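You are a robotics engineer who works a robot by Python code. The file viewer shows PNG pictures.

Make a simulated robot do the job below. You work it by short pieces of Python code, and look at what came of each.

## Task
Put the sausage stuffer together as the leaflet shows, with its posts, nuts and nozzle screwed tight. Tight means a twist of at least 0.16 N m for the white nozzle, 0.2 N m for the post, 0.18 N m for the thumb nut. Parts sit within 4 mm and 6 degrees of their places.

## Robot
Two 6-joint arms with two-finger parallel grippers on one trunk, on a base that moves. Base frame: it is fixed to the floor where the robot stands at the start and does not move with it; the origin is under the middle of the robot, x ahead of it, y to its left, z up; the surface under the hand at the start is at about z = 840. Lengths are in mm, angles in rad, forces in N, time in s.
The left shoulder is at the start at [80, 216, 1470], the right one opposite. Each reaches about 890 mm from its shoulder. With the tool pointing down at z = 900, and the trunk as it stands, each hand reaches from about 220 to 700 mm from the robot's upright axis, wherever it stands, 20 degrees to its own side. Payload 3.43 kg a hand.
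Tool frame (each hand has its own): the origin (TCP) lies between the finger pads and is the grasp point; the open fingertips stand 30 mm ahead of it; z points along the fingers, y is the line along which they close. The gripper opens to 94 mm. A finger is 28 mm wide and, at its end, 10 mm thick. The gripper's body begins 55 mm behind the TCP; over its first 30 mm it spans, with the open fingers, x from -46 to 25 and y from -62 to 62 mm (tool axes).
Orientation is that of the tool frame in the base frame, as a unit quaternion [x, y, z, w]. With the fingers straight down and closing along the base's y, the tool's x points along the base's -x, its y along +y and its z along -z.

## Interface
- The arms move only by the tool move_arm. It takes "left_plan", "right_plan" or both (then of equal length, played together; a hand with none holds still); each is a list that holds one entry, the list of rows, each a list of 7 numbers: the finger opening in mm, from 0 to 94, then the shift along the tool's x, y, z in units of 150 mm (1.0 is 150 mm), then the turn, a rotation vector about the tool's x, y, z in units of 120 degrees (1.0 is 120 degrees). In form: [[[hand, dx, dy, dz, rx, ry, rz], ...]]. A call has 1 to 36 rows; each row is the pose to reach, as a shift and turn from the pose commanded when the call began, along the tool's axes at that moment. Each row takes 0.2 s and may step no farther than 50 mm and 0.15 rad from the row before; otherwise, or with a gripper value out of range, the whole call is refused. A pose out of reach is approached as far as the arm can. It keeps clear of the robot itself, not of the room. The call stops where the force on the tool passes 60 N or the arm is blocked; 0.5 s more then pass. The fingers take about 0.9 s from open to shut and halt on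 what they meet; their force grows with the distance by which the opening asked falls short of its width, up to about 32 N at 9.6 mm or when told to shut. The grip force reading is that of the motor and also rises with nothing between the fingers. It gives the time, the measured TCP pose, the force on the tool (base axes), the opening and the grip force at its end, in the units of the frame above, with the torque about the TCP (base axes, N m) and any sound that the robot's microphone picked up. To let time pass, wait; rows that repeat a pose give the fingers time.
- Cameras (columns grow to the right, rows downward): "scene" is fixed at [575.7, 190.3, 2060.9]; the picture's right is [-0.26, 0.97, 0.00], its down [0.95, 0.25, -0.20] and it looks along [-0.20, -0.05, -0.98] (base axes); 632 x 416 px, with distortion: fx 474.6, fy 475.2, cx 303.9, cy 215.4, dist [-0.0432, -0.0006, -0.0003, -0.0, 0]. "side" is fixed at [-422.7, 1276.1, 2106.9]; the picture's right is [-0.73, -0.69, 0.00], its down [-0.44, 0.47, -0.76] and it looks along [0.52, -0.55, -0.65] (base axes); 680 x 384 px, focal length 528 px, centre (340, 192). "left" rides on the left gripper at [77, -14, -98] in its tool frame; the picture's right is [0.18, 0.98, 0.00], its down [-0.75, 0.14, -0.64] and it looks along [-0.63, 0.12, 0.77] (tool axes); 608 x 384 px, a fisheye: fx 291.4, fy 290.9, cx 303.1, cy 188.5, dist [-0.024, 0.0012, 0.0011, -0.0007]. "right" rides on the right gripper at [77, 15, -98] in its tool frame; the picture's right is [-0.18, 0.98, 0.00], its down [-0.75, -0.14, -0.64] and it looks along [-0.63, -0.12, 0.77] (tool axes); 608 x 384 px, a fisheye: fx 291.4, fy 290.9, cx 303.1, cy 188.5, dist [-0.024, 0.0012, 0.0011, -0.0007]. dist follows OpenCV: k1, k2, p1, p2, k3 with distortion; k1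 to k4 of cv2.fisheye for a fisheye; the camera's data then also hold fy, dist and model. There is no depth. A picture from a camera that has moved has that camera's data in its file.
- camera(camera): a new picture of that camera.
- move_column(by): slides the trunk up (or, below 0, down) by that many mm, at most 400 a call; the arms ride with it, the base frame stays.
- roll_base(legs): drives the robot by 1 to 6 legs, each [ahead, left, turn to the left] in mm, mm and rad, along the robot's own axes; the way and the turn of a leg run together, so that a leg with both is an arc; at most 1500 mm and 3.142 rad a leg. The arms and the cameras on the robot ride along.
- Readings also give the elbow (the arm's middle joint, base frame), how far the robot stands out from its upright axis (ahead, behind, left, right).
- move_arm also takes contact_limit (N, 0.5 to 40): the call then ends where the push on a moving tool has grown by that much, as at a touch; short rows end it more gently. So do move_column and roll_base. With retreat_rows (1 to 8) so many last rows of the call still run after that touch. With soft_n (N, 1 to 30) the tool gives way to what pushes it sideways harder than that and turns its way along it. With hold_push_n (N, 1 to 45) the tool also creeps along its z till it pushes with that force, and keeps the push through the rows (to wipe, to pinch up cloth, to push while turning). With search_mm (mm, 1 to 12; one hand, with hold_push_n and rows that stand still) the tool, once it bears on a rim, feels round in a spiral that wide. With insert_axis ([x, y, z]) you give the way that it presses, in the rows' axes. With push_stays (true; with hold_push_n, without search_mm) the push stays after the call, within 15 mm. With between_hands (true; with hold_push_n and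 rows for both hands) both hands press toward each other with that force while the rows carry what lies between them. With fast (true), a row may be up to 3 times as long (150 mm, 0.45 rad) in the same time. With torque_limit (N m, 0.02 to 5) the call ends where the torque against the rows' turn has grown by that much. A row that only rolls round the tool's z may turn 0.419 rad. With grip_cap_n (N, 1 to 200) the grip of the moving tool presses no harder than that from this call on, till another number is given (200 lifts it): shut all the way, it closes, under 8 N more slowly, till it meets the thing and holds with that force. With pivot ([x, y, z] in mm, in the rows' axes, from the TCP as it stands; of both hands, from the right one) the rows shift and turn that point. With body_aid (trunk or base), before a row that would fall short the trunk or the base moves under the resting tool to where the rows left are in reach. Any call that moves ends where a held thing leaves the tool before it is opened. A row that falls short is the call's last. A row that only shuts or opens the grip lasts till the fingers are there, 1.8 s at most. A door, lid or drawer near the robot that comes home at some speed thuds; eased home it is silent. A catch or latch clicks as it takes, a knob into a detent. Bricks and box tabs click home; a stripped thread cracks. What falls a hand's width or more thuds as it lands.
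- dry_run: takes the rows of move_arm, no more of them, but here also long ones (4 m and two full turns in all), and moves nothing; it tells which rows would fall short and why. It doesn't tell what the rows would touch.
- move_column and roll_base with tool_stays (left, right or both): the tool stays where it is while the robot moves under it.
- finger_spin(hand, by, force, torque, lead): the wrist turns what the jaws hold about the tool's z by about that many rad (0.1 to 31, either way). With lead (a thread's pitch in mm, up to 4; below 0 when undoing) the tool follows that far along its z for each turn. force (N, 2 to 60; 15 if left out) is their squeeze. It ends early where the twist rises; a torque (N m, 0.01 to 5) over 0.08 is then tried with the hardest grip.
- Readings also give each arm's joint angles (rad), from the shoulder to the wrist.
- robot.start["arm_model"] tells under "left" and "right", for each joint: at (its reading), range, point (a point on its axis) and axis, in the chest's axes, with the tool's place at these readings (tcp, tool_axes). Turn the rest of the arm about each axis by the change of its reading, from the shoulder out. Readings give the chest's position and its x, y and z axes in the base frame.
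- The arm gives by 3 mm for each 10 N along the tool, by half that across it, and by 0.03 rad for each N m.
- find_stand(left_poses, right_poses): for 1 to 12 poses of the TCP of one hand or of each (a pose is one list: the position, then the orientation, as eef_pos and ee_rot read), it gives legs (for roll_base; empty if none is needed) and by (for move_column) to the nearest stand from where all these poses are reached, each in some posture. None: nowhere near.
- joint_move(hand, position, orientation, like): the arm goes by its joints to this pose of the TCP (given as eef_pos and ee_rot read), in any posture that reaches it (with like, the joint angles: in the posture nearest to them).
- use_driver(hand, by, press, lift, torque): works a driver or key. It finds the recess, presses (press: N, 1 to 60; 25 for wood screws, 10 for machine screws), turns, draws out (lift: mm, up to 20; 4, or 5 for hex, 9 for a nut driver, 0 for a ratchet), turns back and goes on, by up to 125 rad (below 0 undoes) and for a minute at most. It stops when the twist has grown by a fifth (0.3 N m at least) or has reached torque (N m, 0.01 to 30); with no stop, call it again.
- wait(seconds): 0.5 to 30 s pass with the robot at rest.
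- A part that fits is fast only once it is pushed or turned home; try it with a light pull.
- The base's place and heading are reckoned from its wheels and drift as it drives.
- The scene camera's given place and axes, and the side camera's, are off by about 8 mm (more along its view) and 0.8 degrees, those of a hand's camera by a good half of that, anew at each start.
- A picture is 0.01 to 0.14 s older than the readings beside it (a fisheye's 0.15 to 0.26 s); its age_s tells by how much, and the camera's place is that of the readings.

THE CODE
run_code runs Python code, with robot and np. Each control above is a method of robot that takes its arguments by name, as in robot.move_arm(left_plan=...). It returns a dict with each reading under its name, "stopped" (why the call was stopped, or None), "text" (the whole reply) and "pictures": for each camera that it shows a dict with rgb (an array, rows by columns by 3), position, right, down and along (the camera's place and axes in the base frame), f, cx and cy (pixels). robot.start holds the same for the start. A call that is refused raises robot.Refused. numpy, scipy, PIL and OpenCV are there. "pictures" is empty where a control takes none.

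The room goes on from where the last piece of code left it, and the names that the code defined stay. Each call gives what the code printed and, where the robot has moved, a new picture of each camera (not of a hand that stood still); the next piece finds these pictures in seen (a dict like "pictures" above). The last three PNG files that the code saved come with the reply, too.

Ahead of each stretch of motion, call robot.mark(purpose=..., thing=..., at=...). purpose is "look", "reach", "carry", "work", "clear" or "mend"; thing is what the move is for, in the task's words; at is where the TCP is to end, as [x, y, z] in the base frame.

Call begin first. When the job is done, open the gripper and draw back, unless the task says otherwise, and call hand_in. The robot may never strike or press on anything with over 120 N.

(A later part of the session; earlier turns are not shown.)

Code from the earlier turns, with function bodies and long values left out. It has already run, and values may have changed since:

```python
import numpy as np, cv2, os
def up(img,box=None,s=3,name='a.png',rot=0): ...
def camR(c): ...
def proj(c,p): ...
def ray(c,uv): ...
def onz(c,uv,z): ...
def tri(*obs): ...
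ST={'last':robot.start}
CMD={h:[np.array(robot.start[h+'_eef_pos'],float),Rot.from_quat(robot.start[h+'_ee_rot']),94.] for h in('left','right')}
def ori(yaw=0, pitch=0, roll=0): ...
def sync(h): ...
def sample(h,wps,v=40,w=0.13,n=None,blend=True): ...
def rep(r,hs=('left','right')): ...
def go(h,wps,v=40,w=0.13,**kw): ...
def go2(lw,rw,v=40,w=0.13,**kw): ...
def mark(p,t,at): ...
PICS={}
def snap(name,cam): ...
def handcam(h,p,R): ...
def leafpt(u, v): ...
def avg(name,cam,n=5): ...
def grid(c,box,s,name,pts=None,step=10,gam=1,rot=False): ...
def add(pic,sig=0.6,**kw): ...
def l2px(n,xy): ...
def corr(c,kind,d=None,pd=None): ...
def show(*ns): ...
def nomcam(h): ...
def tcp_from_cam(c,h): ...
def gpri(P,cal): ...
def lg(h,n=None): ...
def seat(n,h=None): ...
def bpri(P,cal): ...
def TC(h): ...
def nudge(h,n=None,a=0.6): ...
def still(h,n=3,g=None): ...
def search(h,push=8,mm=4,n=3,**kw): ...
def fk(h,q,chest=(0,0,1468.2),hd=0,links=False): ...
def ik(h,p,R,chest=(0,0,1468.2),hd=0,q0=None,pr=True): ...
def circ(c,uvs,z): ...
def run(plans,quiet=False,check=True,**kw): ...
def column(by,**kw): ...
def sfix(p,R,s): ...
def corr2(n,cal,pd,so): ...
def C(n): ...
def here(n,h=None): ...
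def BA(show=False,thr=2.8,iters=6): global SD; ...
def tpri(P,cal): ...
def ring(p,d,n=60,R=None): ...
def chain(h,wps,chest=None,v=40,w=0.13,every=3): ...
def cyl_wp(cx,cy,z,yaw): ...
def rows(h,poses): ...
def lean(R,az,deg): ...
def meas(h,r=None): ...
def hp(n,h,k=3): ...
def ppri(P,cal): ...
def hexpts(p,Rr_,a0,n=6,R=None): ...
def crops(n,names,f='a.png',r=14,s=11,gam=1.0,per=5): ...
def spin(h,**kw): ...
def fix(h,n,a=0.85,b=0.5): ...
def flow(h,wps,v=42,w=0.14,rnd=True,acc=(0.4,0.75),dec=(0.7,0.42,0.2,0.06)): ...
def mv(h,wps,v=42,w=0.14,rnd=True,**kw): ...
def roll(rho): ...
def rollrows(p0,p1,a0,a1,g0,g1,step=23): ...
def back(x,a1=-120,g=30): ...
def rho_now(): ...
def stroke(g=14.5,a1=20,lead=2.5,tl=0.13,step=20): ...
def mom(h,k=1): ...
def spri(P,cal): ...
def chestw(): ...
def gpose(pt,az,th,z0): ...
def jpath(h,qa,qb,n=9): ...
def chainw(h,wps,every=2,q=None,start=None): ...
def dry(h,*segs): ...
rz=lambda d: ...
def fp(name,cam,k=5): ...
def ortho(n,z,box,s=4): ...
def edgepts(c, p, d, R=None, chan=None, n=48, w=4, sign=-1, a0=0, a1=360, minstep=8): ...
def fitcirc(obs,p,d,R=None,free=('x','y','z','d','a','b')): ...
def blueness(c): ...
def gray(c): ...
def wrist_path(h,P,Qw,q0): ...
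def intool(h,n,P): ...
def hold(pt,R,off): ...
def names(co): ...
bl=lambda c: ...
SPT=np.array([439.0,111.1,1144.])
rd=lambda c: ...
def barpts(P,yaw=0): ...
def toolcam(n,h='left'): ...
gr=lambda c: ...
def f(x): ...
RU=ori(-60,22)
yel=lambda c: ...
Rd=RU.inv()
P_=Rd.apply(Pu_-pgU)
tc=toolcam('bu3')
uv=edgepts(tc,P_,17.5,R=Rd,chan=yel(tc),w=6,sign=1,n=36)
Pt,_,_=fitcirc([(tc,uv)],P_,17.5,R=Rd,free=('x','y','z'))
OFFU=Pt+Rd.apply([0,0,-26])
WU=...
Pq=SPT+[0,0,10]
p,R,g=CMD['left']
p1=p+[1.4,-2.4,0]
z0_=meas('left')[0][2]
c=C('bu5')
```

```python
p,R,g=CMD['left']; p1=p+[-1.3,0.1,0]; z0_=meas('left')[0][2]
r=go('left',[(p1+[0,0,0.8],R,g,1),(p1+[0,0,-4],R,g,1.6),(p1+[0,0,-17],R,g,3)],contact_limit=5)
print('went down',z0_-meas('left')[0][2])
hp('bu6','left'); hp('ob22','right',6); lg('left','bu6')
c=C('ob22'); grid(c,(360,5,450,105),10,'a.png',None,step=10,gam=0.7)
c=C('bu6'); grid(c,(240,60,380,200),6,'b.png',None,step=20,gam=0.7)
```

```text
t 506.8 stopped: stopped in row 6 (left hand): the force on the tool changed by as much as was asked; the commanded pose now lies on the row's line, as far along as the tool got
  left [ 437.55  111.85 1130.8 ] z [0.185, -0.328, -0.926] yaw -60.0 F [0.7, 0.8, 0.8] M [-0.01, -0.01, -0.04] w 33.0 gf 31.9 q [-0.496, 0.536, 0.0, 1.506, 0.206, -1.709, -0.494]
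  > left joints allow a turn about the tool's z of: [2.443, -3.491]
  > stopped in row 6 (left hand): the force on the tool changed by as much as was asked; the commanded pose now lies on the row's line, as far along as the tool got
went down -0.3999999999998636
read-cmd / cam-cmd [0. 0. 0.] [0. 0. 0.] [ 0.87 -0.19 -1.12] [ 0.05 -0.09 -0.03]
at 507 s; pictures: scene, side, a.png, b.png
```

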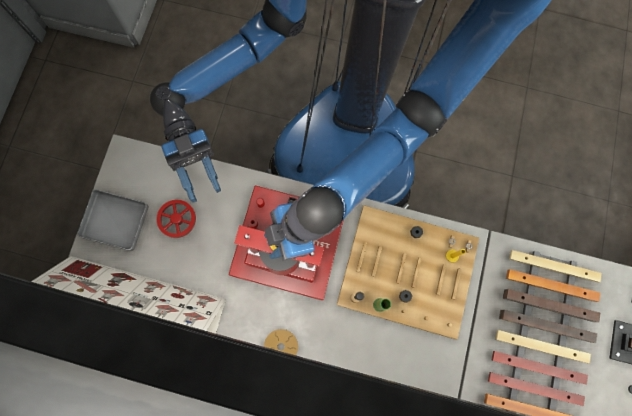

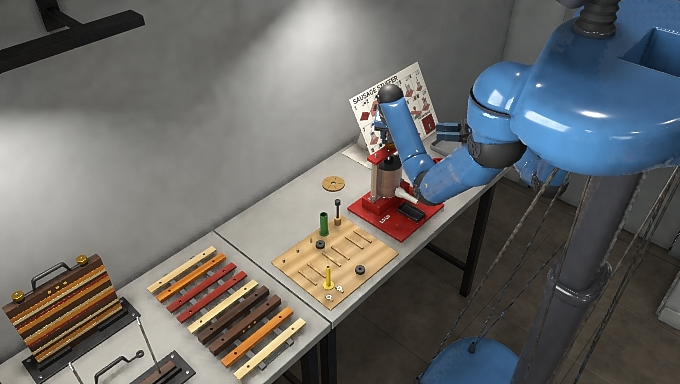

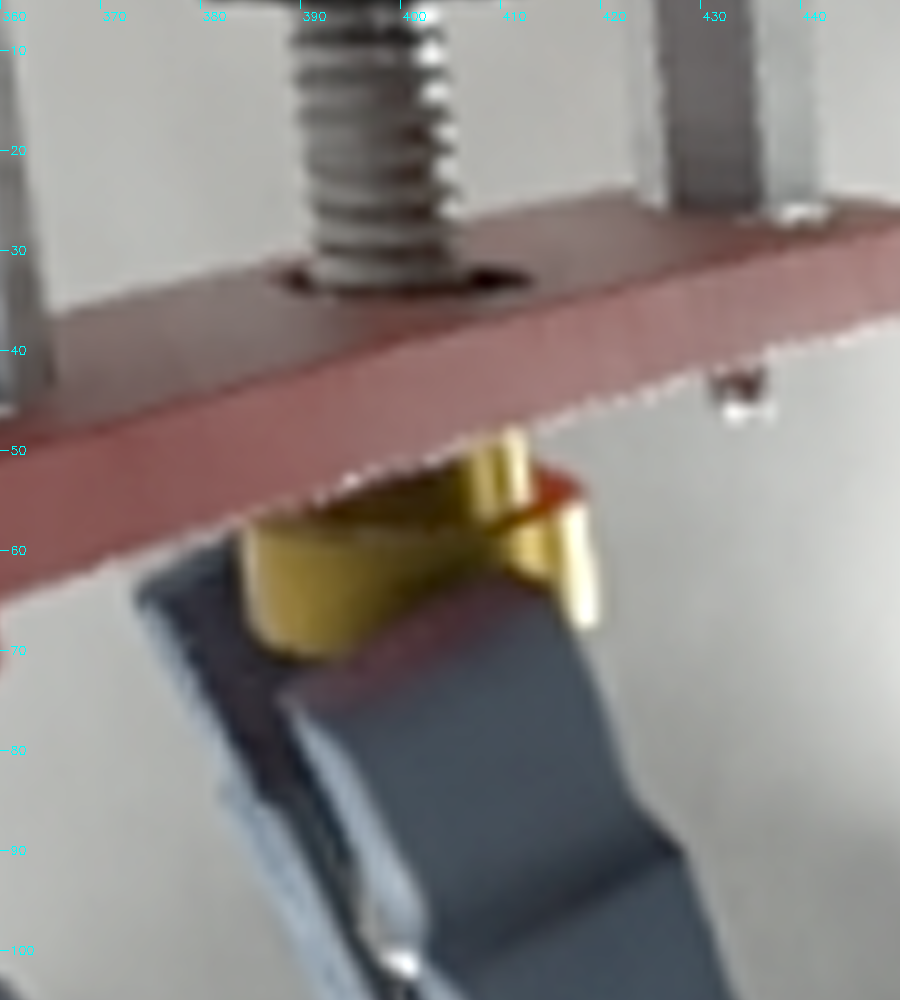

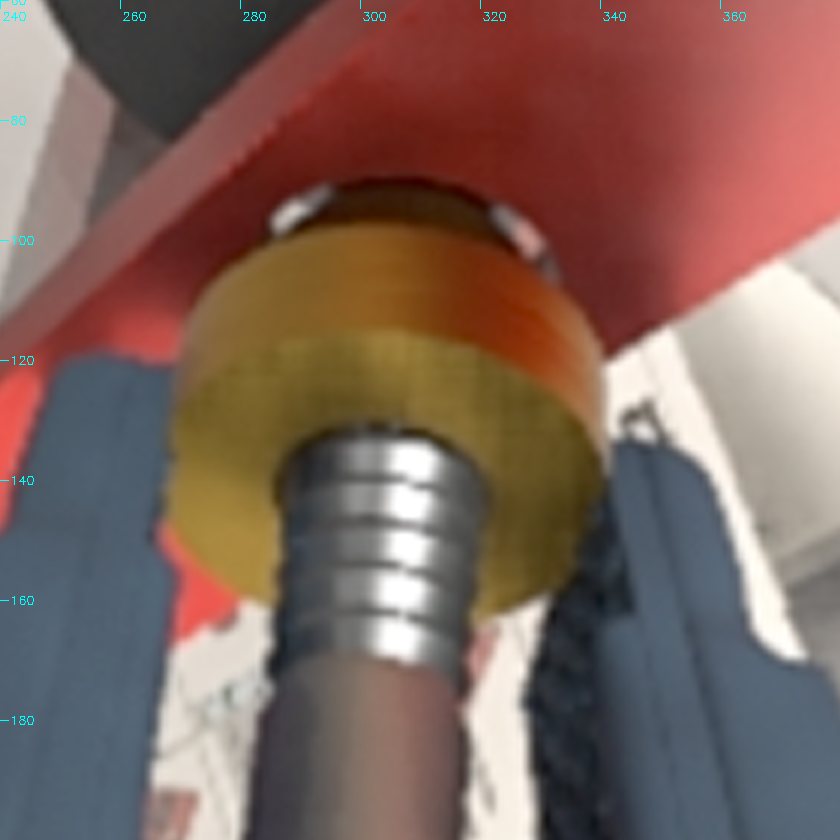

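```python
p,R,g=CMD['left']; p1=p+[-0.7,1.25,0]; z0_=meas('left')[0][2]
r=go('left',[(p1+[0,0,1.0],R,g,1),(p1+[0,0,-4],R,g,1.6),(p1+[0,0,-17],R,g,3)],contact_limit=5)
print('went down',z0_-meas('left')[0][2])
hp('bu7','left'); hp('ob23','right',6); lg('left','bu7')
c=C('ob23'); grid(c,(360,5,450,105),10,'a.png',None,step=10,gam=0.7)
c=C('bu7'); grid(c,(240,60,380,200),6,'b.png',None,step=20,gam=0.7)
```

```text
t 509.5 stopped: stopped in row 11 (left hand): the force on the tool changed by as much as was asked; the commanded pose now lies on the row's line, as far along as the tool got
  left [ 436.64  112.75 1121.9 ] z [0.185, -0.328, -0.926] yaw -60.0 F [1.0, -1.2, -1.6] M [-0.03, 0.01, 0.02] w 32.9 gf 31.7 q [-0.492, 0.524, 0.0, 1.496, 0.206, -1.686, -0.503]
  > left joints allow a turn about the tool's z of: [2.443, -3.491]
  > stopped in row 11 (left hand): the force on the tool changed by as much as was asked; the commanded pose now lies on the row's line, as far along as the tool got
went down 8.899999999999864
read-cmd / cam-cmd [0. 0. 0.] [0. 0. 0.] [ 0.16 -0.57 -3.29] [ 0.02 -0.26 -0.15]
at 509 s; pictures: scene, left, side, a.png, b.png
```

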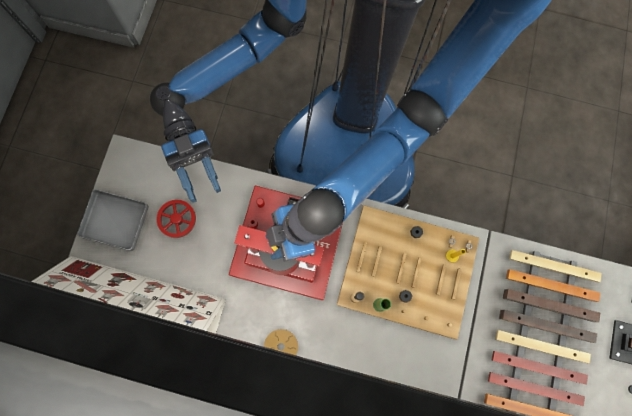

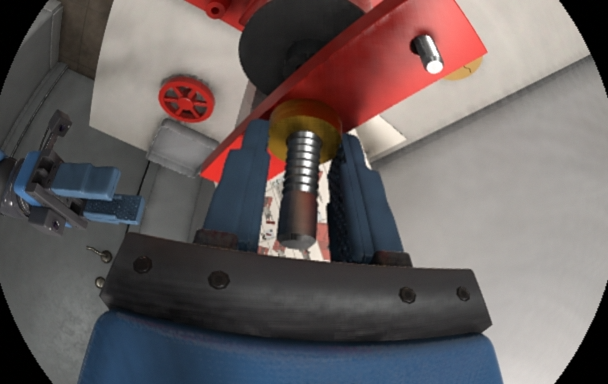

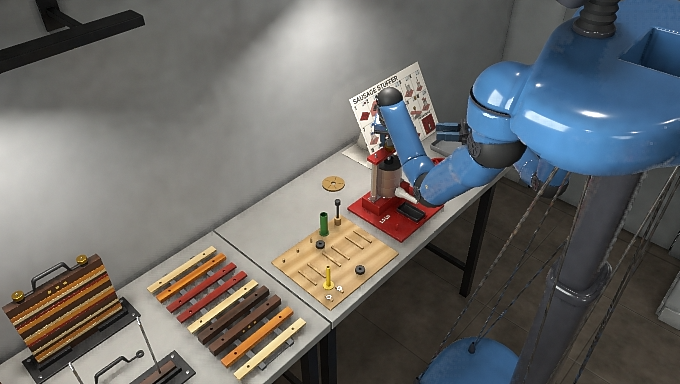

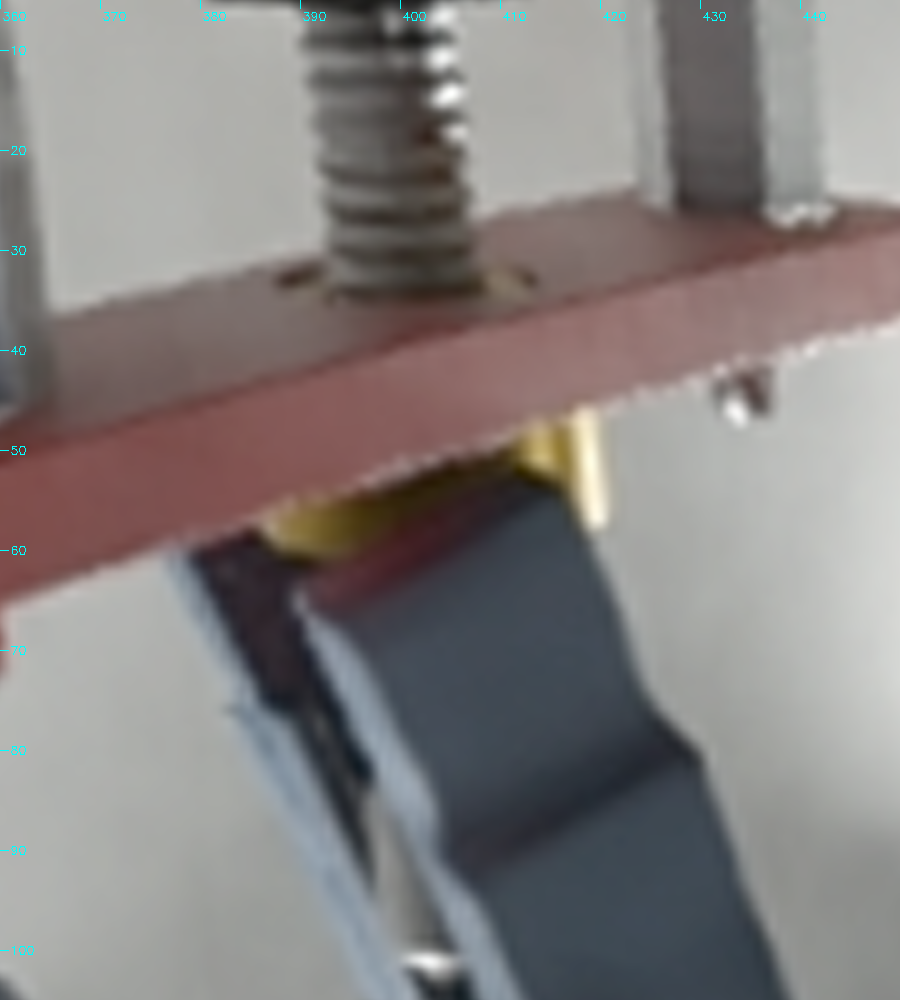

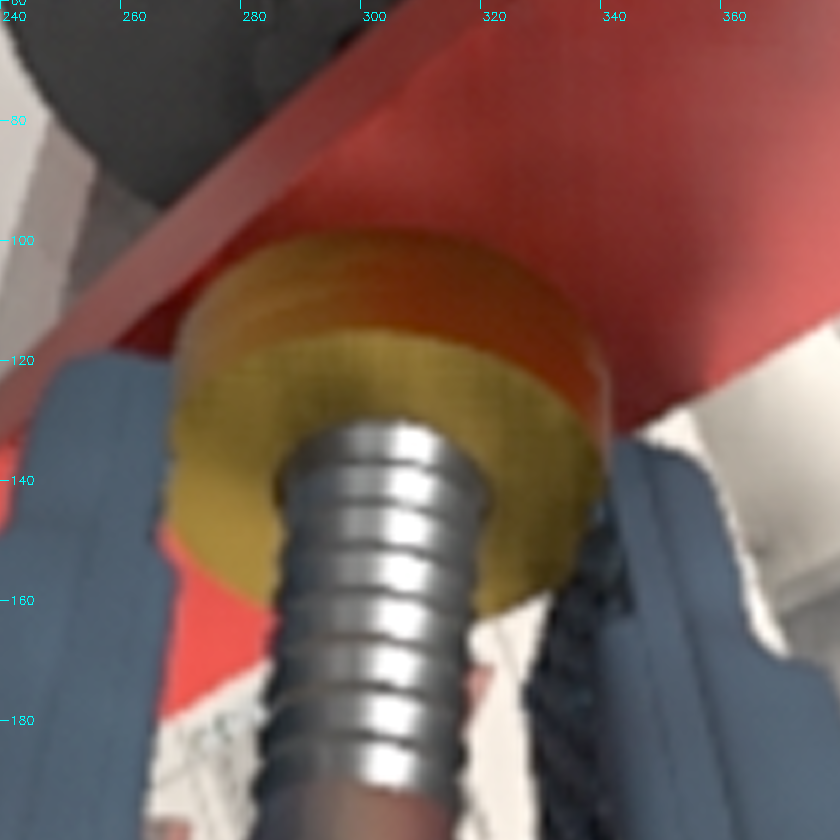

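```python
p,R,g=CMD['left']
mark('clear','brass bush',p+[-10,18,50])
r=run({'left':[(p,R,52)]})
hp('bu8','left'); hp('ob24','right',6)
c=C('ob24'); grid(c,(360,5,450,105),10,'a.png',proj(c,np.vstack([ring((438,112,1094.5),36,40),barpts((438.05,112.3,1082),90),barpts((438.05,112.3,1072),90)])),step=10,gam=0.7)
c=C('bu8'); grid(c,(240,60,380,200),6,'b.png',None,step=20,gam=0.7)
```

```text
t 510.3 stopped: None
  left [ 436.94  113.65 1121.  ] z [0.185, -0.328, -0.926] yaw -60.0 F [-0.1, 0.0, -0.3] M [-0.02, -0.04, -0.01] w 51.7 gf 0.0 q [-0.492, 0.522, 0.0, 1.497, 0.206, -1.686, -0.503]
  > left_mean force: [0.73, -0.3, -0.29]
  > right_mean force: [0.08, 0.01, 0.32]
  > left joints allow a turn about the tool's z of: [2.443, -3.491]
at 510 s; pictures: scene, left, side, a.png, b.png
```

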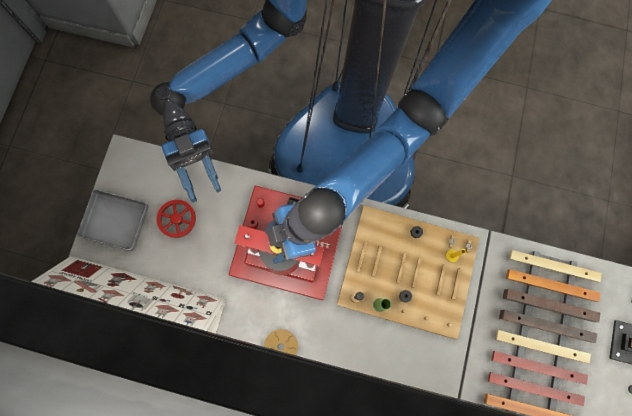

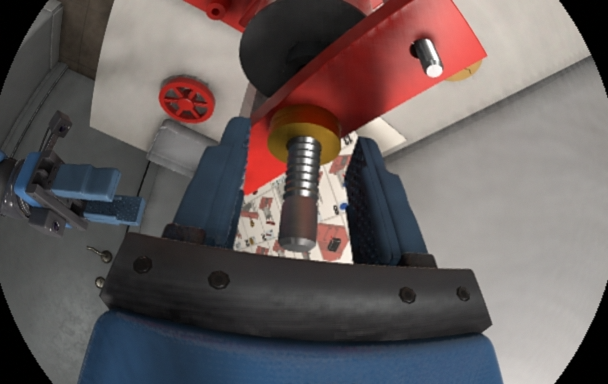

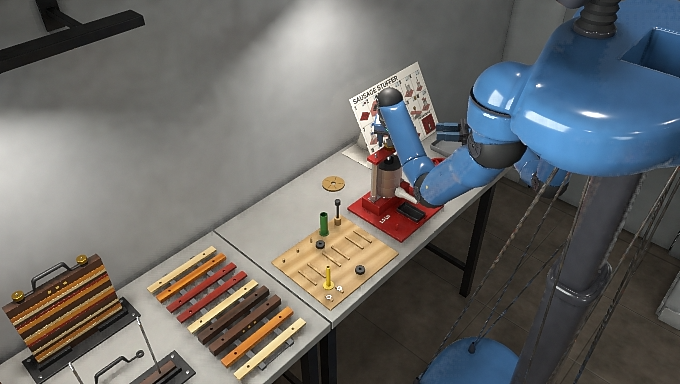

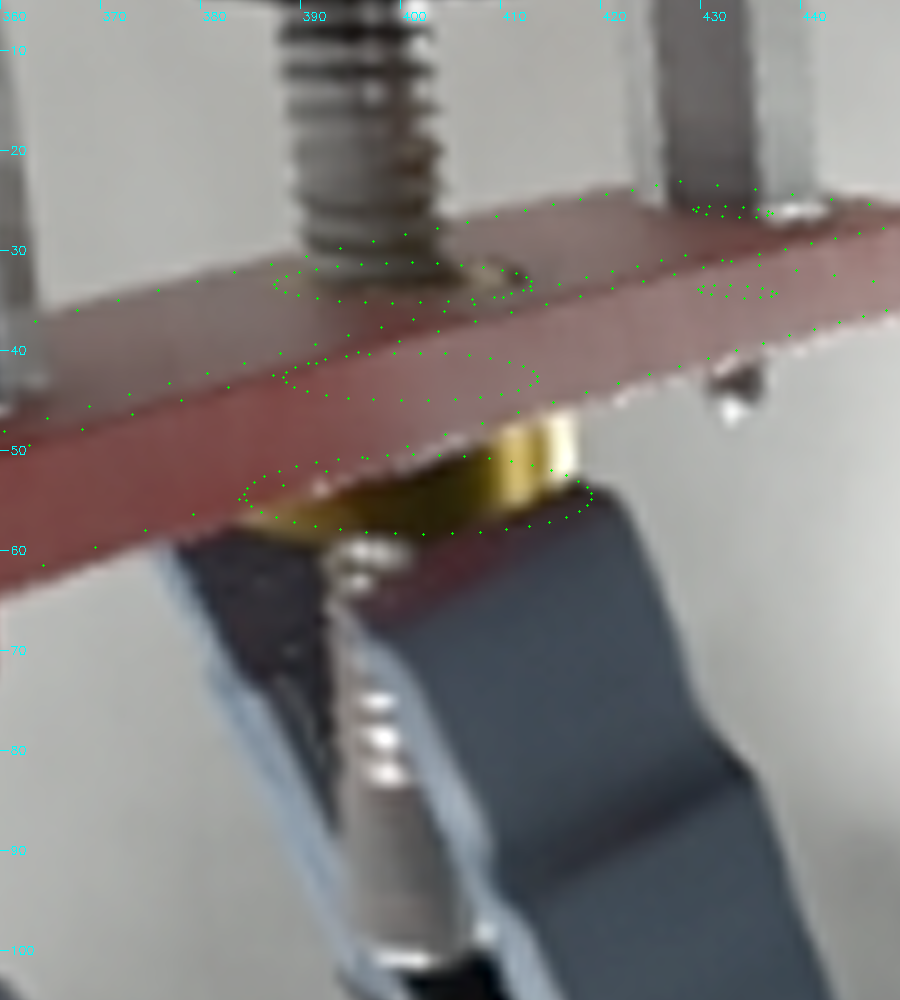

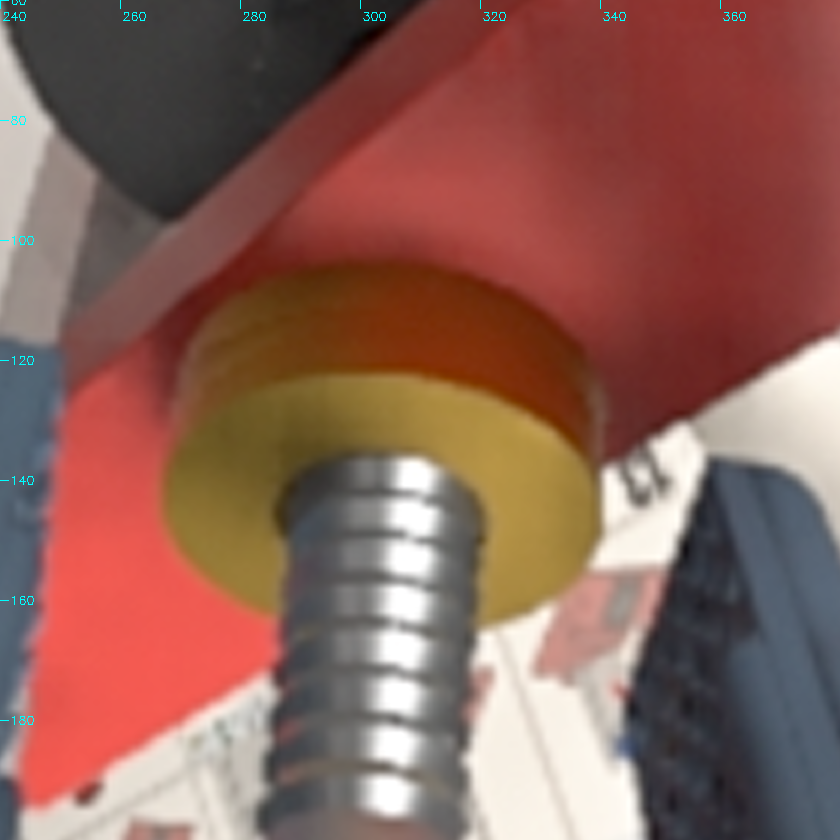

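```python
p,R,g=CMD['left']; ch,hd=chestw()
RW=ori(0,20); OFFS=np.array([7,0,25.5])
WA1=np.array([282.2,523.3,855.8]); pgW,_=hold(WA1,RW,OFFS); preW=pgW+[-6,0,36]
WL=[(p+[-6,10,30],R,50,22),(p+[-32,55,46],ori(-57,25),46,34),((372,300,1110),ori(-36,27),40),((285,490,990),ori(-6,21),34),(preW,RW,32)]
q=chainw('left',WL,every=3)
for P_,yw in (((438.1,42.4,1104),-10),((438,183.1,1104),-25),((438,183.1,1104),-40)):
    ik('left',*hold(P_,ori(yw,20),OFFS),ch,hd,q)
mark('reach','washer',pgW)
r=mv('left',WL)
hp('wa1a','left',4); fp('S31','scene',8); hp('ob25','right',5); lg('left','wa1a')
c=C('wa1a'); grid(c,(230,30,430,160),6,'a.png',proj(c,np.vstack([ring(WA1+[0,0,1],16.3,30),ring((283.3,568.3,856.8),16.3,30)])),step=10,gam=1.2)
```

```text
left [ 435.  115. 1130.] q [-0.49  0.53  1.51  0.21 -1.71 -0.5 ] err 0.0 elbow [ 132.  322. 1208.]
left [ 406.  170. 1162.] q [-0.41  0.41  1.81  0.25 -1.84 -0.48] err 0.0 elbow [ 106.  351. 1185.]
left [ 377.  279. 1119.] q [-0.24  0.16  2.03  0.2  -1.76 -0.38] err 0.0 elbow [  32.  401. 1150.]
left [ 336.  379. 1060.] q [-0.03 -0.05  2.09  0.16 -1.64 -0.34] err 0.0 elbow [ -42.  422. 1138.]
left [292. 475. 998.] q [ 0.22 -0.19  2.03  0.13 -1.49 -0.36] err 0.0 elbow [ -90.  415. 1139.]
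left [276. 519. 928.] q [ 0.35 -0.21  1.83  0.13 -1.3  -0.38] err 0.0 elbow [ -94.  409. 1139.]
left [274. 523. 918.] q [ 0.36 -0.2   1.8   0.13 -1.27 -0.39] err 0.0 elbow [ -93.  409. 1139.]
left [ 436.   43. 1130.] q [-0.72  0.67  1.28 -0.18 -1.64  0.5 ] err 0.0 elbow [ 133.  257. 1240.]
left [ 436.  184. 1130.] q [-0.46  0.44  1.67 -0.   -1.77  0.01] err 0.0 elbow [ 111.  340. 1190.]
left [ 436.  184. 1130.] q [-0.42  0.45  1.66  0.1  -1.77 -0.25] err 0.0 elbow [ 116.  346. 1191.]
t 514.1 stopped: None
  left [274.59 522.41 919.1 ] z [0.344, 0.008, -0.939] yaw -0.0 F [-0.4, -0.1, -0.6] M [0.03, -0.04, -0.01] w 32.9 gf 0.1 q [0.361, -0.208, 0.0, 1.806, 0.122, -1.267, -0.386]
  > left joints allow a turn about the tool's z of: [2.618, -3.316]
read-cmd / cam-cmd [ 0.53 -0.89  0.94] [ 0.49 -0.15 -0.03] [-0.11  0.9  -0.05] [ 0.46 -0.24  0.05]
at 514 s; pictures: scene, left, side, a.png
```

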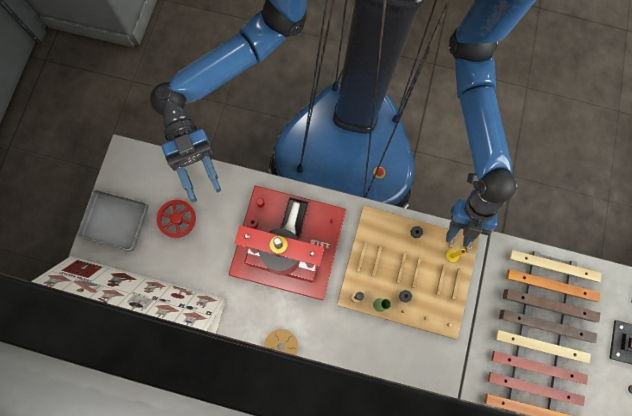

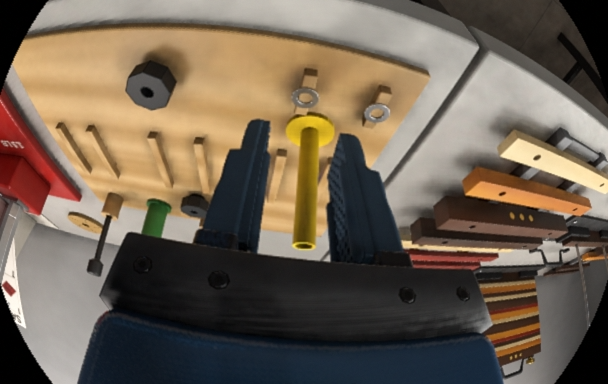

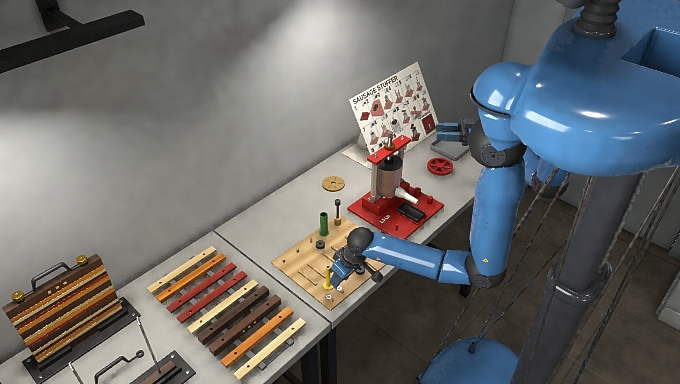

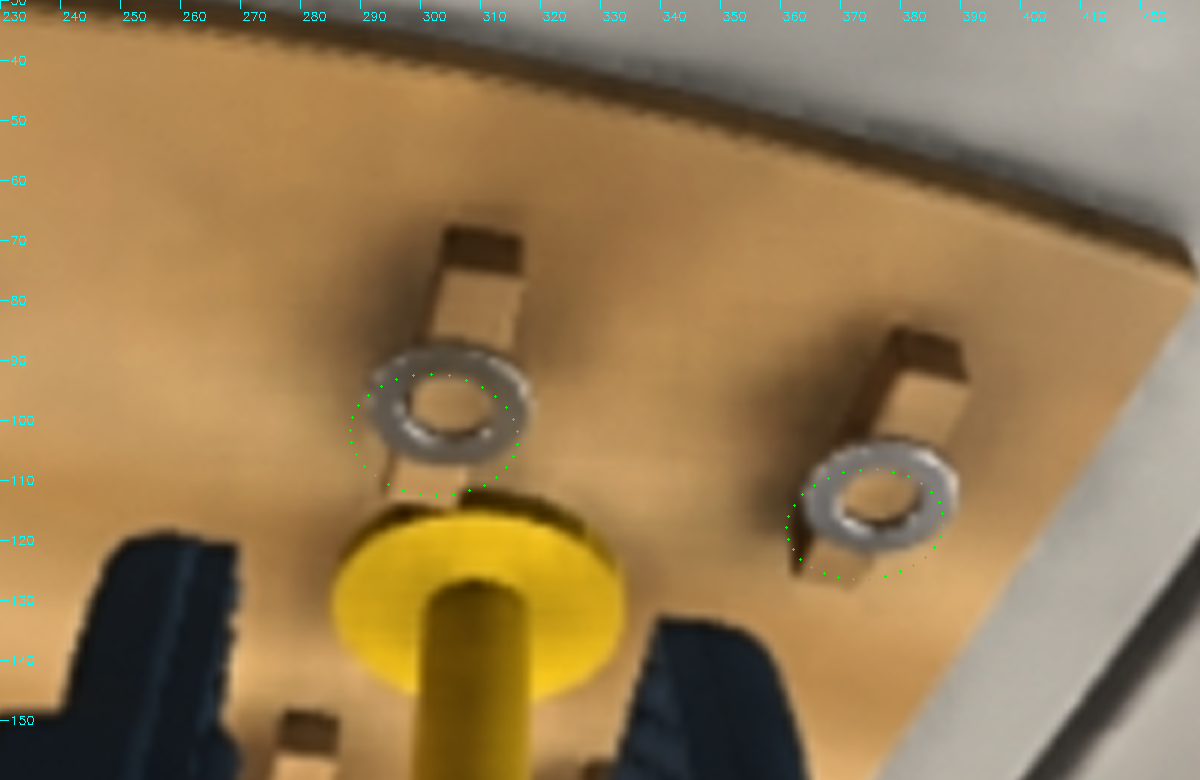

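```python
print(PICS['wa1a'].get('age_s'))
def settle(t=0.5):
    r=robot.wait(seconds=t); ST['last']=r; return r
settle(); hp('wa1b','left',4); lg('left','wa1b')
c=C('wa1b'); grid(c,(230,30,430,160),6,'a.png',proj(c,np.vstack([ring(WA1+[0,0,1],16.3,30),ring((283.3,568.3,856.8),16.3,30)])),step=10,gam=1.2)
cs=C('S30'); grid(cs,(440,228,480,268),20,'b.png',proj(cs,np.vstack([ring(WA1+[0,0,1],16.3,16),ring((283.3,568.3,856.8),16.3,16)])),step=10)
```

```text
0.213
read-cmd / cam-cmd [ 0.53 -1.09  0.94] [ 0.49 -0.15 -0.03] [-0.21  0.73  0.05] [ 0.49 -0.23  0.05]
at 515 s; pictures: scene, side, a.png, b.png
```

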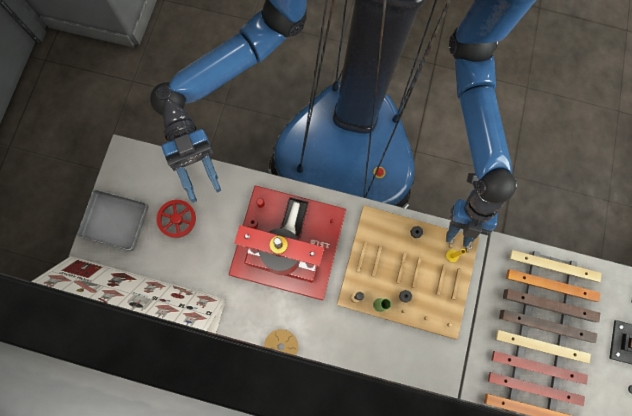

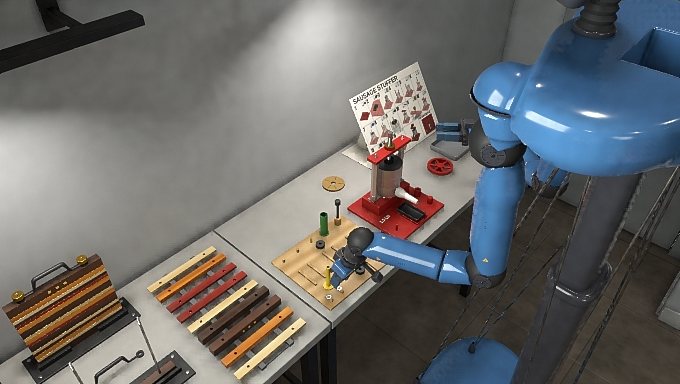

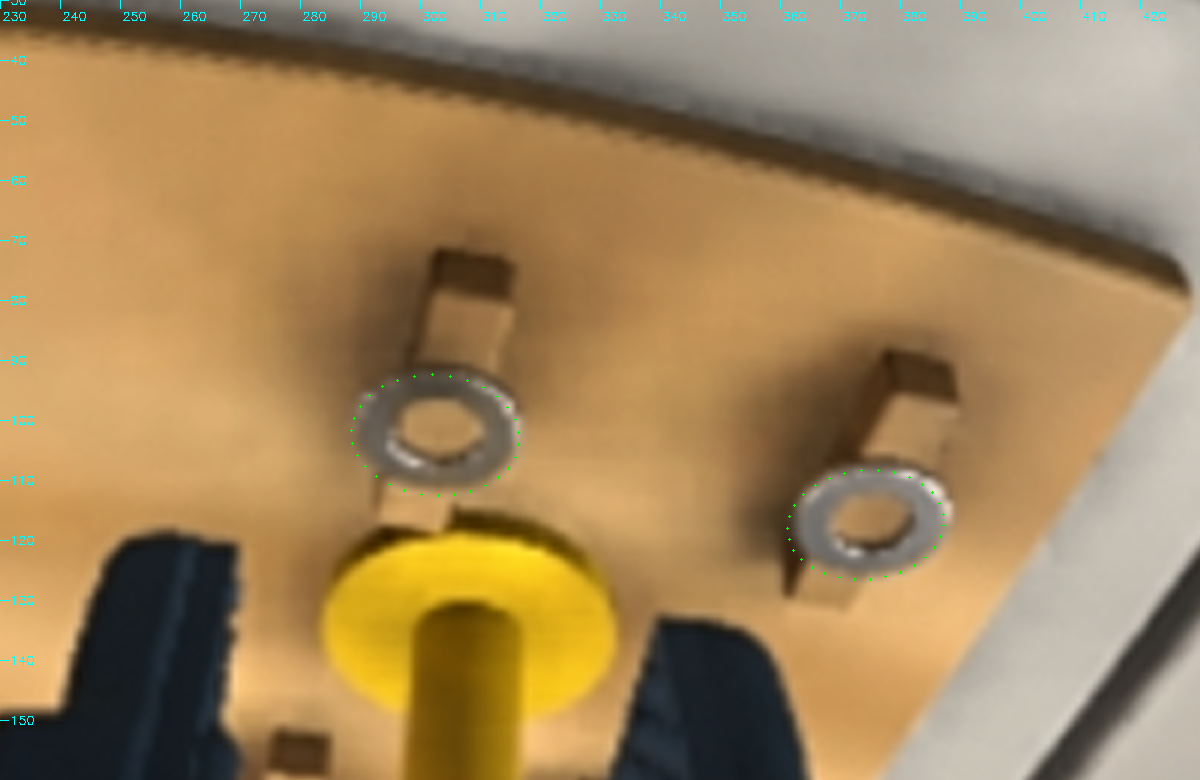

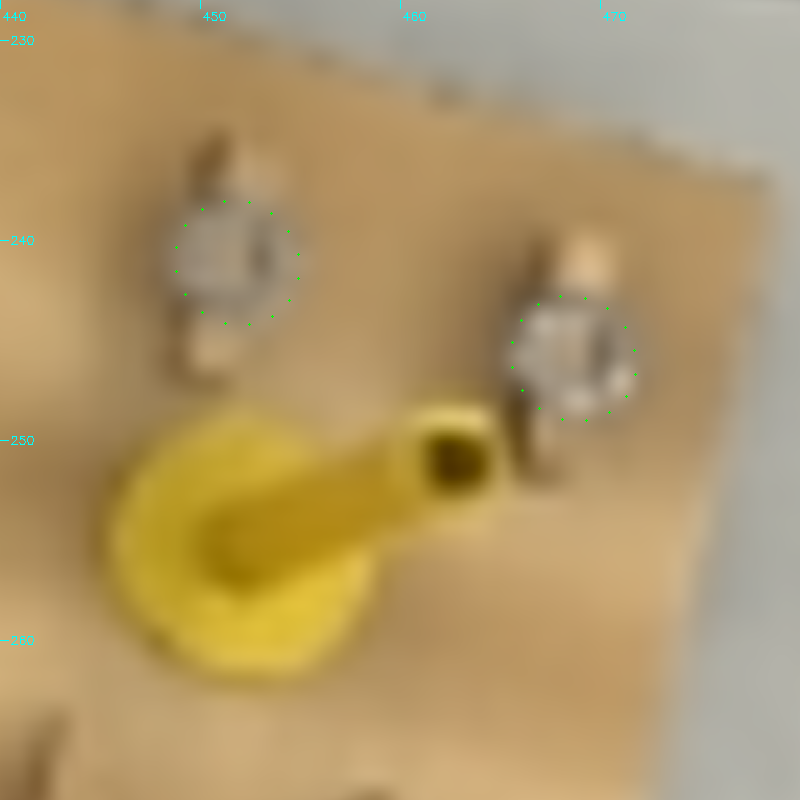

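```python
nudge('left','wa1b',0.4)
pgW,_=hold(WA1+[-0.2,0.3,0],RW,OFFS)
r=mv('left',[(pgW,RW,27)],v=16); settle()
hp('wa1c','left',4); lg('left','wa1c'); tc=toolcam('wa1c'); Rd=RW.inv()
grid(tc,(240,90,370,190),9,'a.png',proj(tc,np.vstack([ring(OFFS+Rd.apply([0,0,1]),16,30,Rd),ring(OFFS+Rd.apply([0,0,1]),8.8,20,Rd)])),step=10,gam=0.8)
```

```text
t 516.1 stopped: None
  left [279.38 524.12 883.1 ] z [0.347, -0.002, -0.938] yaw -0.0 F [0.0, 0.5, 0.6] M [0.02, 0.01, 0.0] w 27.3 gf 0.1 q [0.365, -0.18, 0.0, 1.667, 0.138, -1.161, -0.405]
  > left joints allow a turn about the tool's z of: [2.618, -3.316]
read-cmd / cam-cmd [-0.47  0.52  1.14] [ 0.02 -0.28  0.01] [-0.4   2.01 -0.36] [ 0.05 -0.34  0.09]
at 517 s; pictures: scene, left, side, a.png
```

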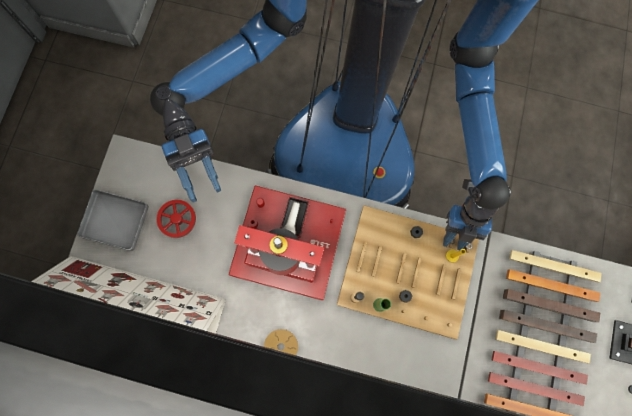

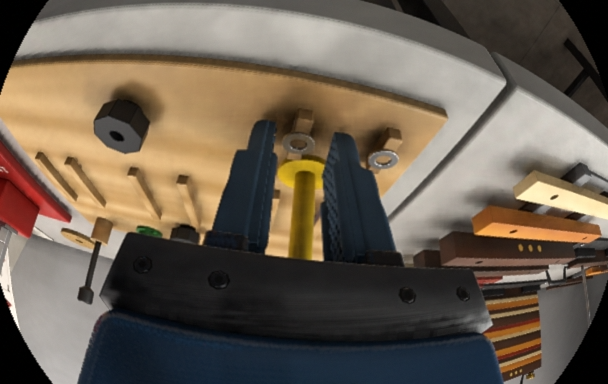

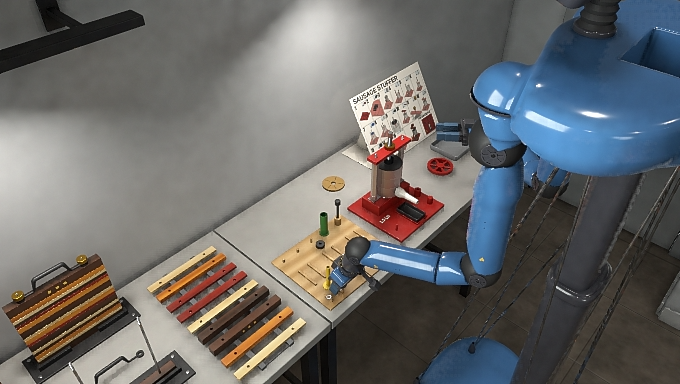

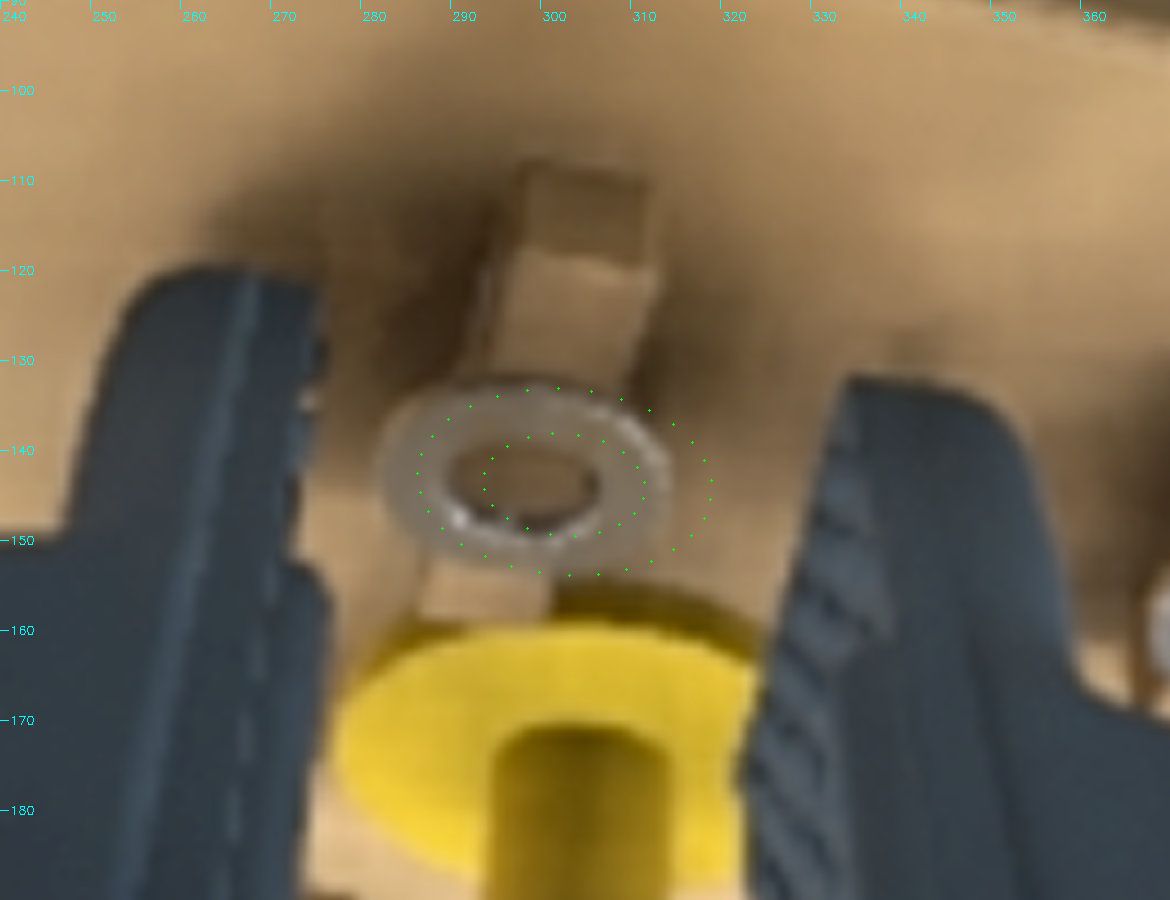

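```python
p,R,g=CMD['left']; p1=p+[0,-1.7,0]
run({'left':[(p1,R,24),(p1,R,24),(p1,R,0),(p1,R,0),(p1,R,0),(p1,R,0)]},grip_cap_n=14)
mark('carry','washer',hold((438.1,42.4,1090.5),ori(-10,20),OFFS)[0])
r=mv('left',[(p1+[-3,0,14],R,0)],v=10); settle()
hp('wa1d','left',4); tc=toolcam('wa1d')
grid(tc,(240,90,370,190),9,'a.png',proj(tc,np.vstack([ring(OFFS+Rd.apply([0,0,1]),16,30,Rd),ring(OFFS+Rd.apply([0,0,1]),8.8,20,Rd)])),step=10,gam=0.8)
```

```text
t 518.7 stopped: None
  left [278.69 521.02 883.1 ] z [0.347, 0.0, -0.938] yaw 0.0 F [0.9, 0.3, 0.8] M [-0.01, -0.02, 0.02] w 15.3 gf 12.4 q [0.354, -0.182, 0.0, 1.67, 0.133, -1.159, -0.393]
  > left_mean force: [0.18, 0.09, 0.4]
  > right_mean force: [0.04, -0.02, -0.2]
  > left joints allow a turn about the tool's z of: [2.618, -3.316]
t 520.2 stopped: None
  left [274.19 522.21 897.2 ] z [0.347, 0.0, -0.938] yaw 0.0 F [-0.5, -0.5, 0.5] M [0.01, 0.0, 0.04] w 15.3 gf 11.9 q [0.363, -0.199, 0.0, 1.728, 0.133, -1.203, -0.396]
  > left joints allow a turn about the tool's z of: [2.618, -3.316]
at 521 s; pictures: scene, left, side, a.png
```

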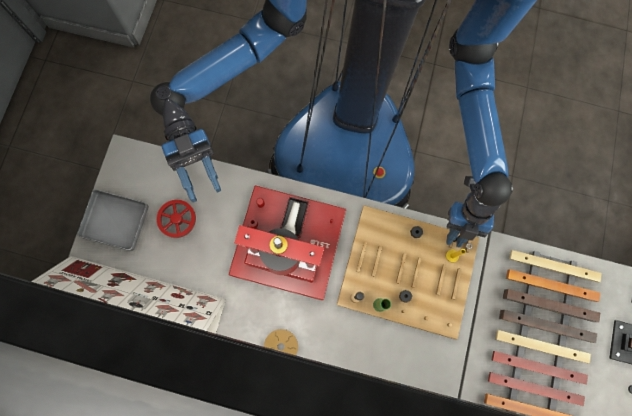

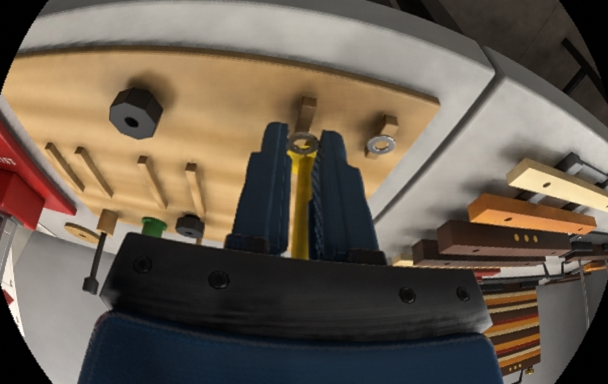

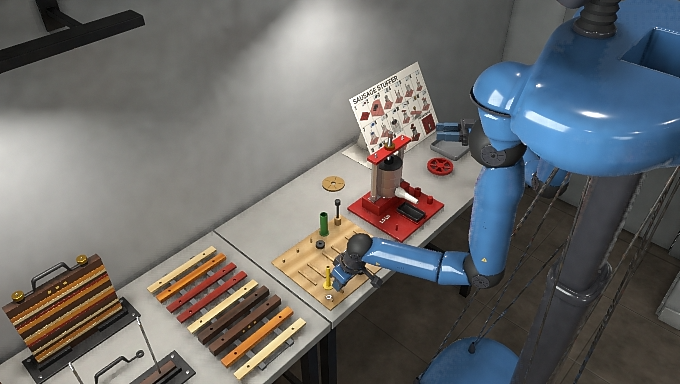

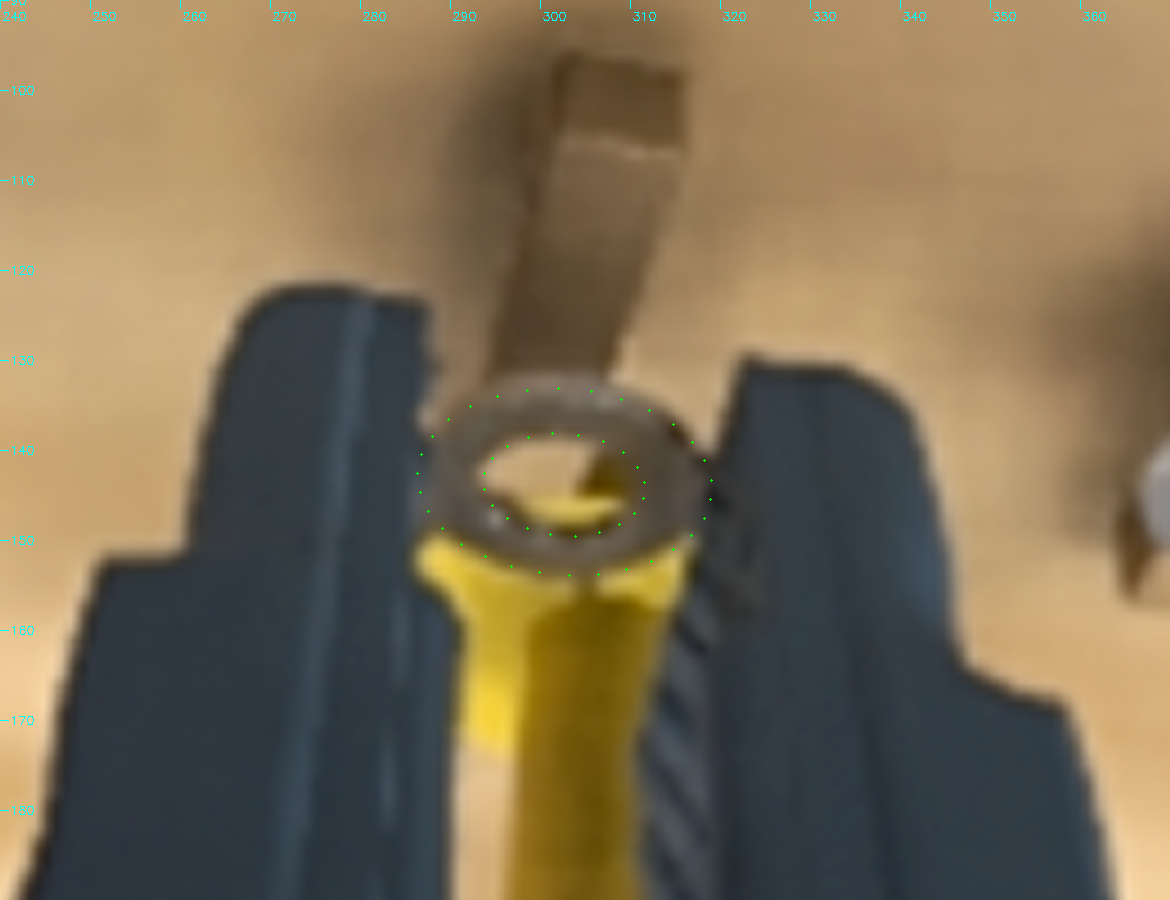

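```python
STR=np.array([438.1,42.4,1097.]); STL=np.array([438.0,183.1,1097.])
RW1=ori(-10,20)
WW=[((266,505,985),RW,None),((325,310,1110),ori(-8,24)),((372,120,1146),RW1),((402,50,1142),RW1,None,30),hold(STR+[0,0,6],RW1,OFFS)+(None,18)]
r=mv('left',WW,v=42); settle()
hp('wa1e','left',4); hp('ob26','right',6); lg('left','wa1e')
Pq=STR+[0,0,6]
c=C('ob26'); grid(c,(330,55,385,105),16,'a.png',proj(c,np.vstack([ring(STR,6,12),ring(Pq,16,24)])),step=5,gam=0.8)
c=C('wa1e'); grid(c,(260,90,350,170),11,'b.png',proj(c,np.vstack([ring(STR,6,12),ring(STR-[0,0,14.3],8,16),ring(Pq+[0,0,1],8.8,24)])),step=10,gam=0.8)
```

```text
t 525.3 stopped: None
  left [ 435.49   42.24 1130.1 ] z [0.339, -0.056, -0.939] yaw -9.7 F [-0.1, -0.7, -1.6] M [0.04, -0.01, 0.0] w 15.3 gf 12.1 q [-0.721, 0.66, 0.0, 1.292, -0.182, -1.648, 0.504]
  > left joints allow a turn about the tool's z of: [3.491, -2.443]
read-cmd / cam-cmd [-0.5  -0.63  0.94] [-0.03 -0.11  0.33] [-0.3  -0.35  0.33] [ 0.11 -0.35  0.31]
at 526 s; pictures: scene, left, side, a.png, b.png
```

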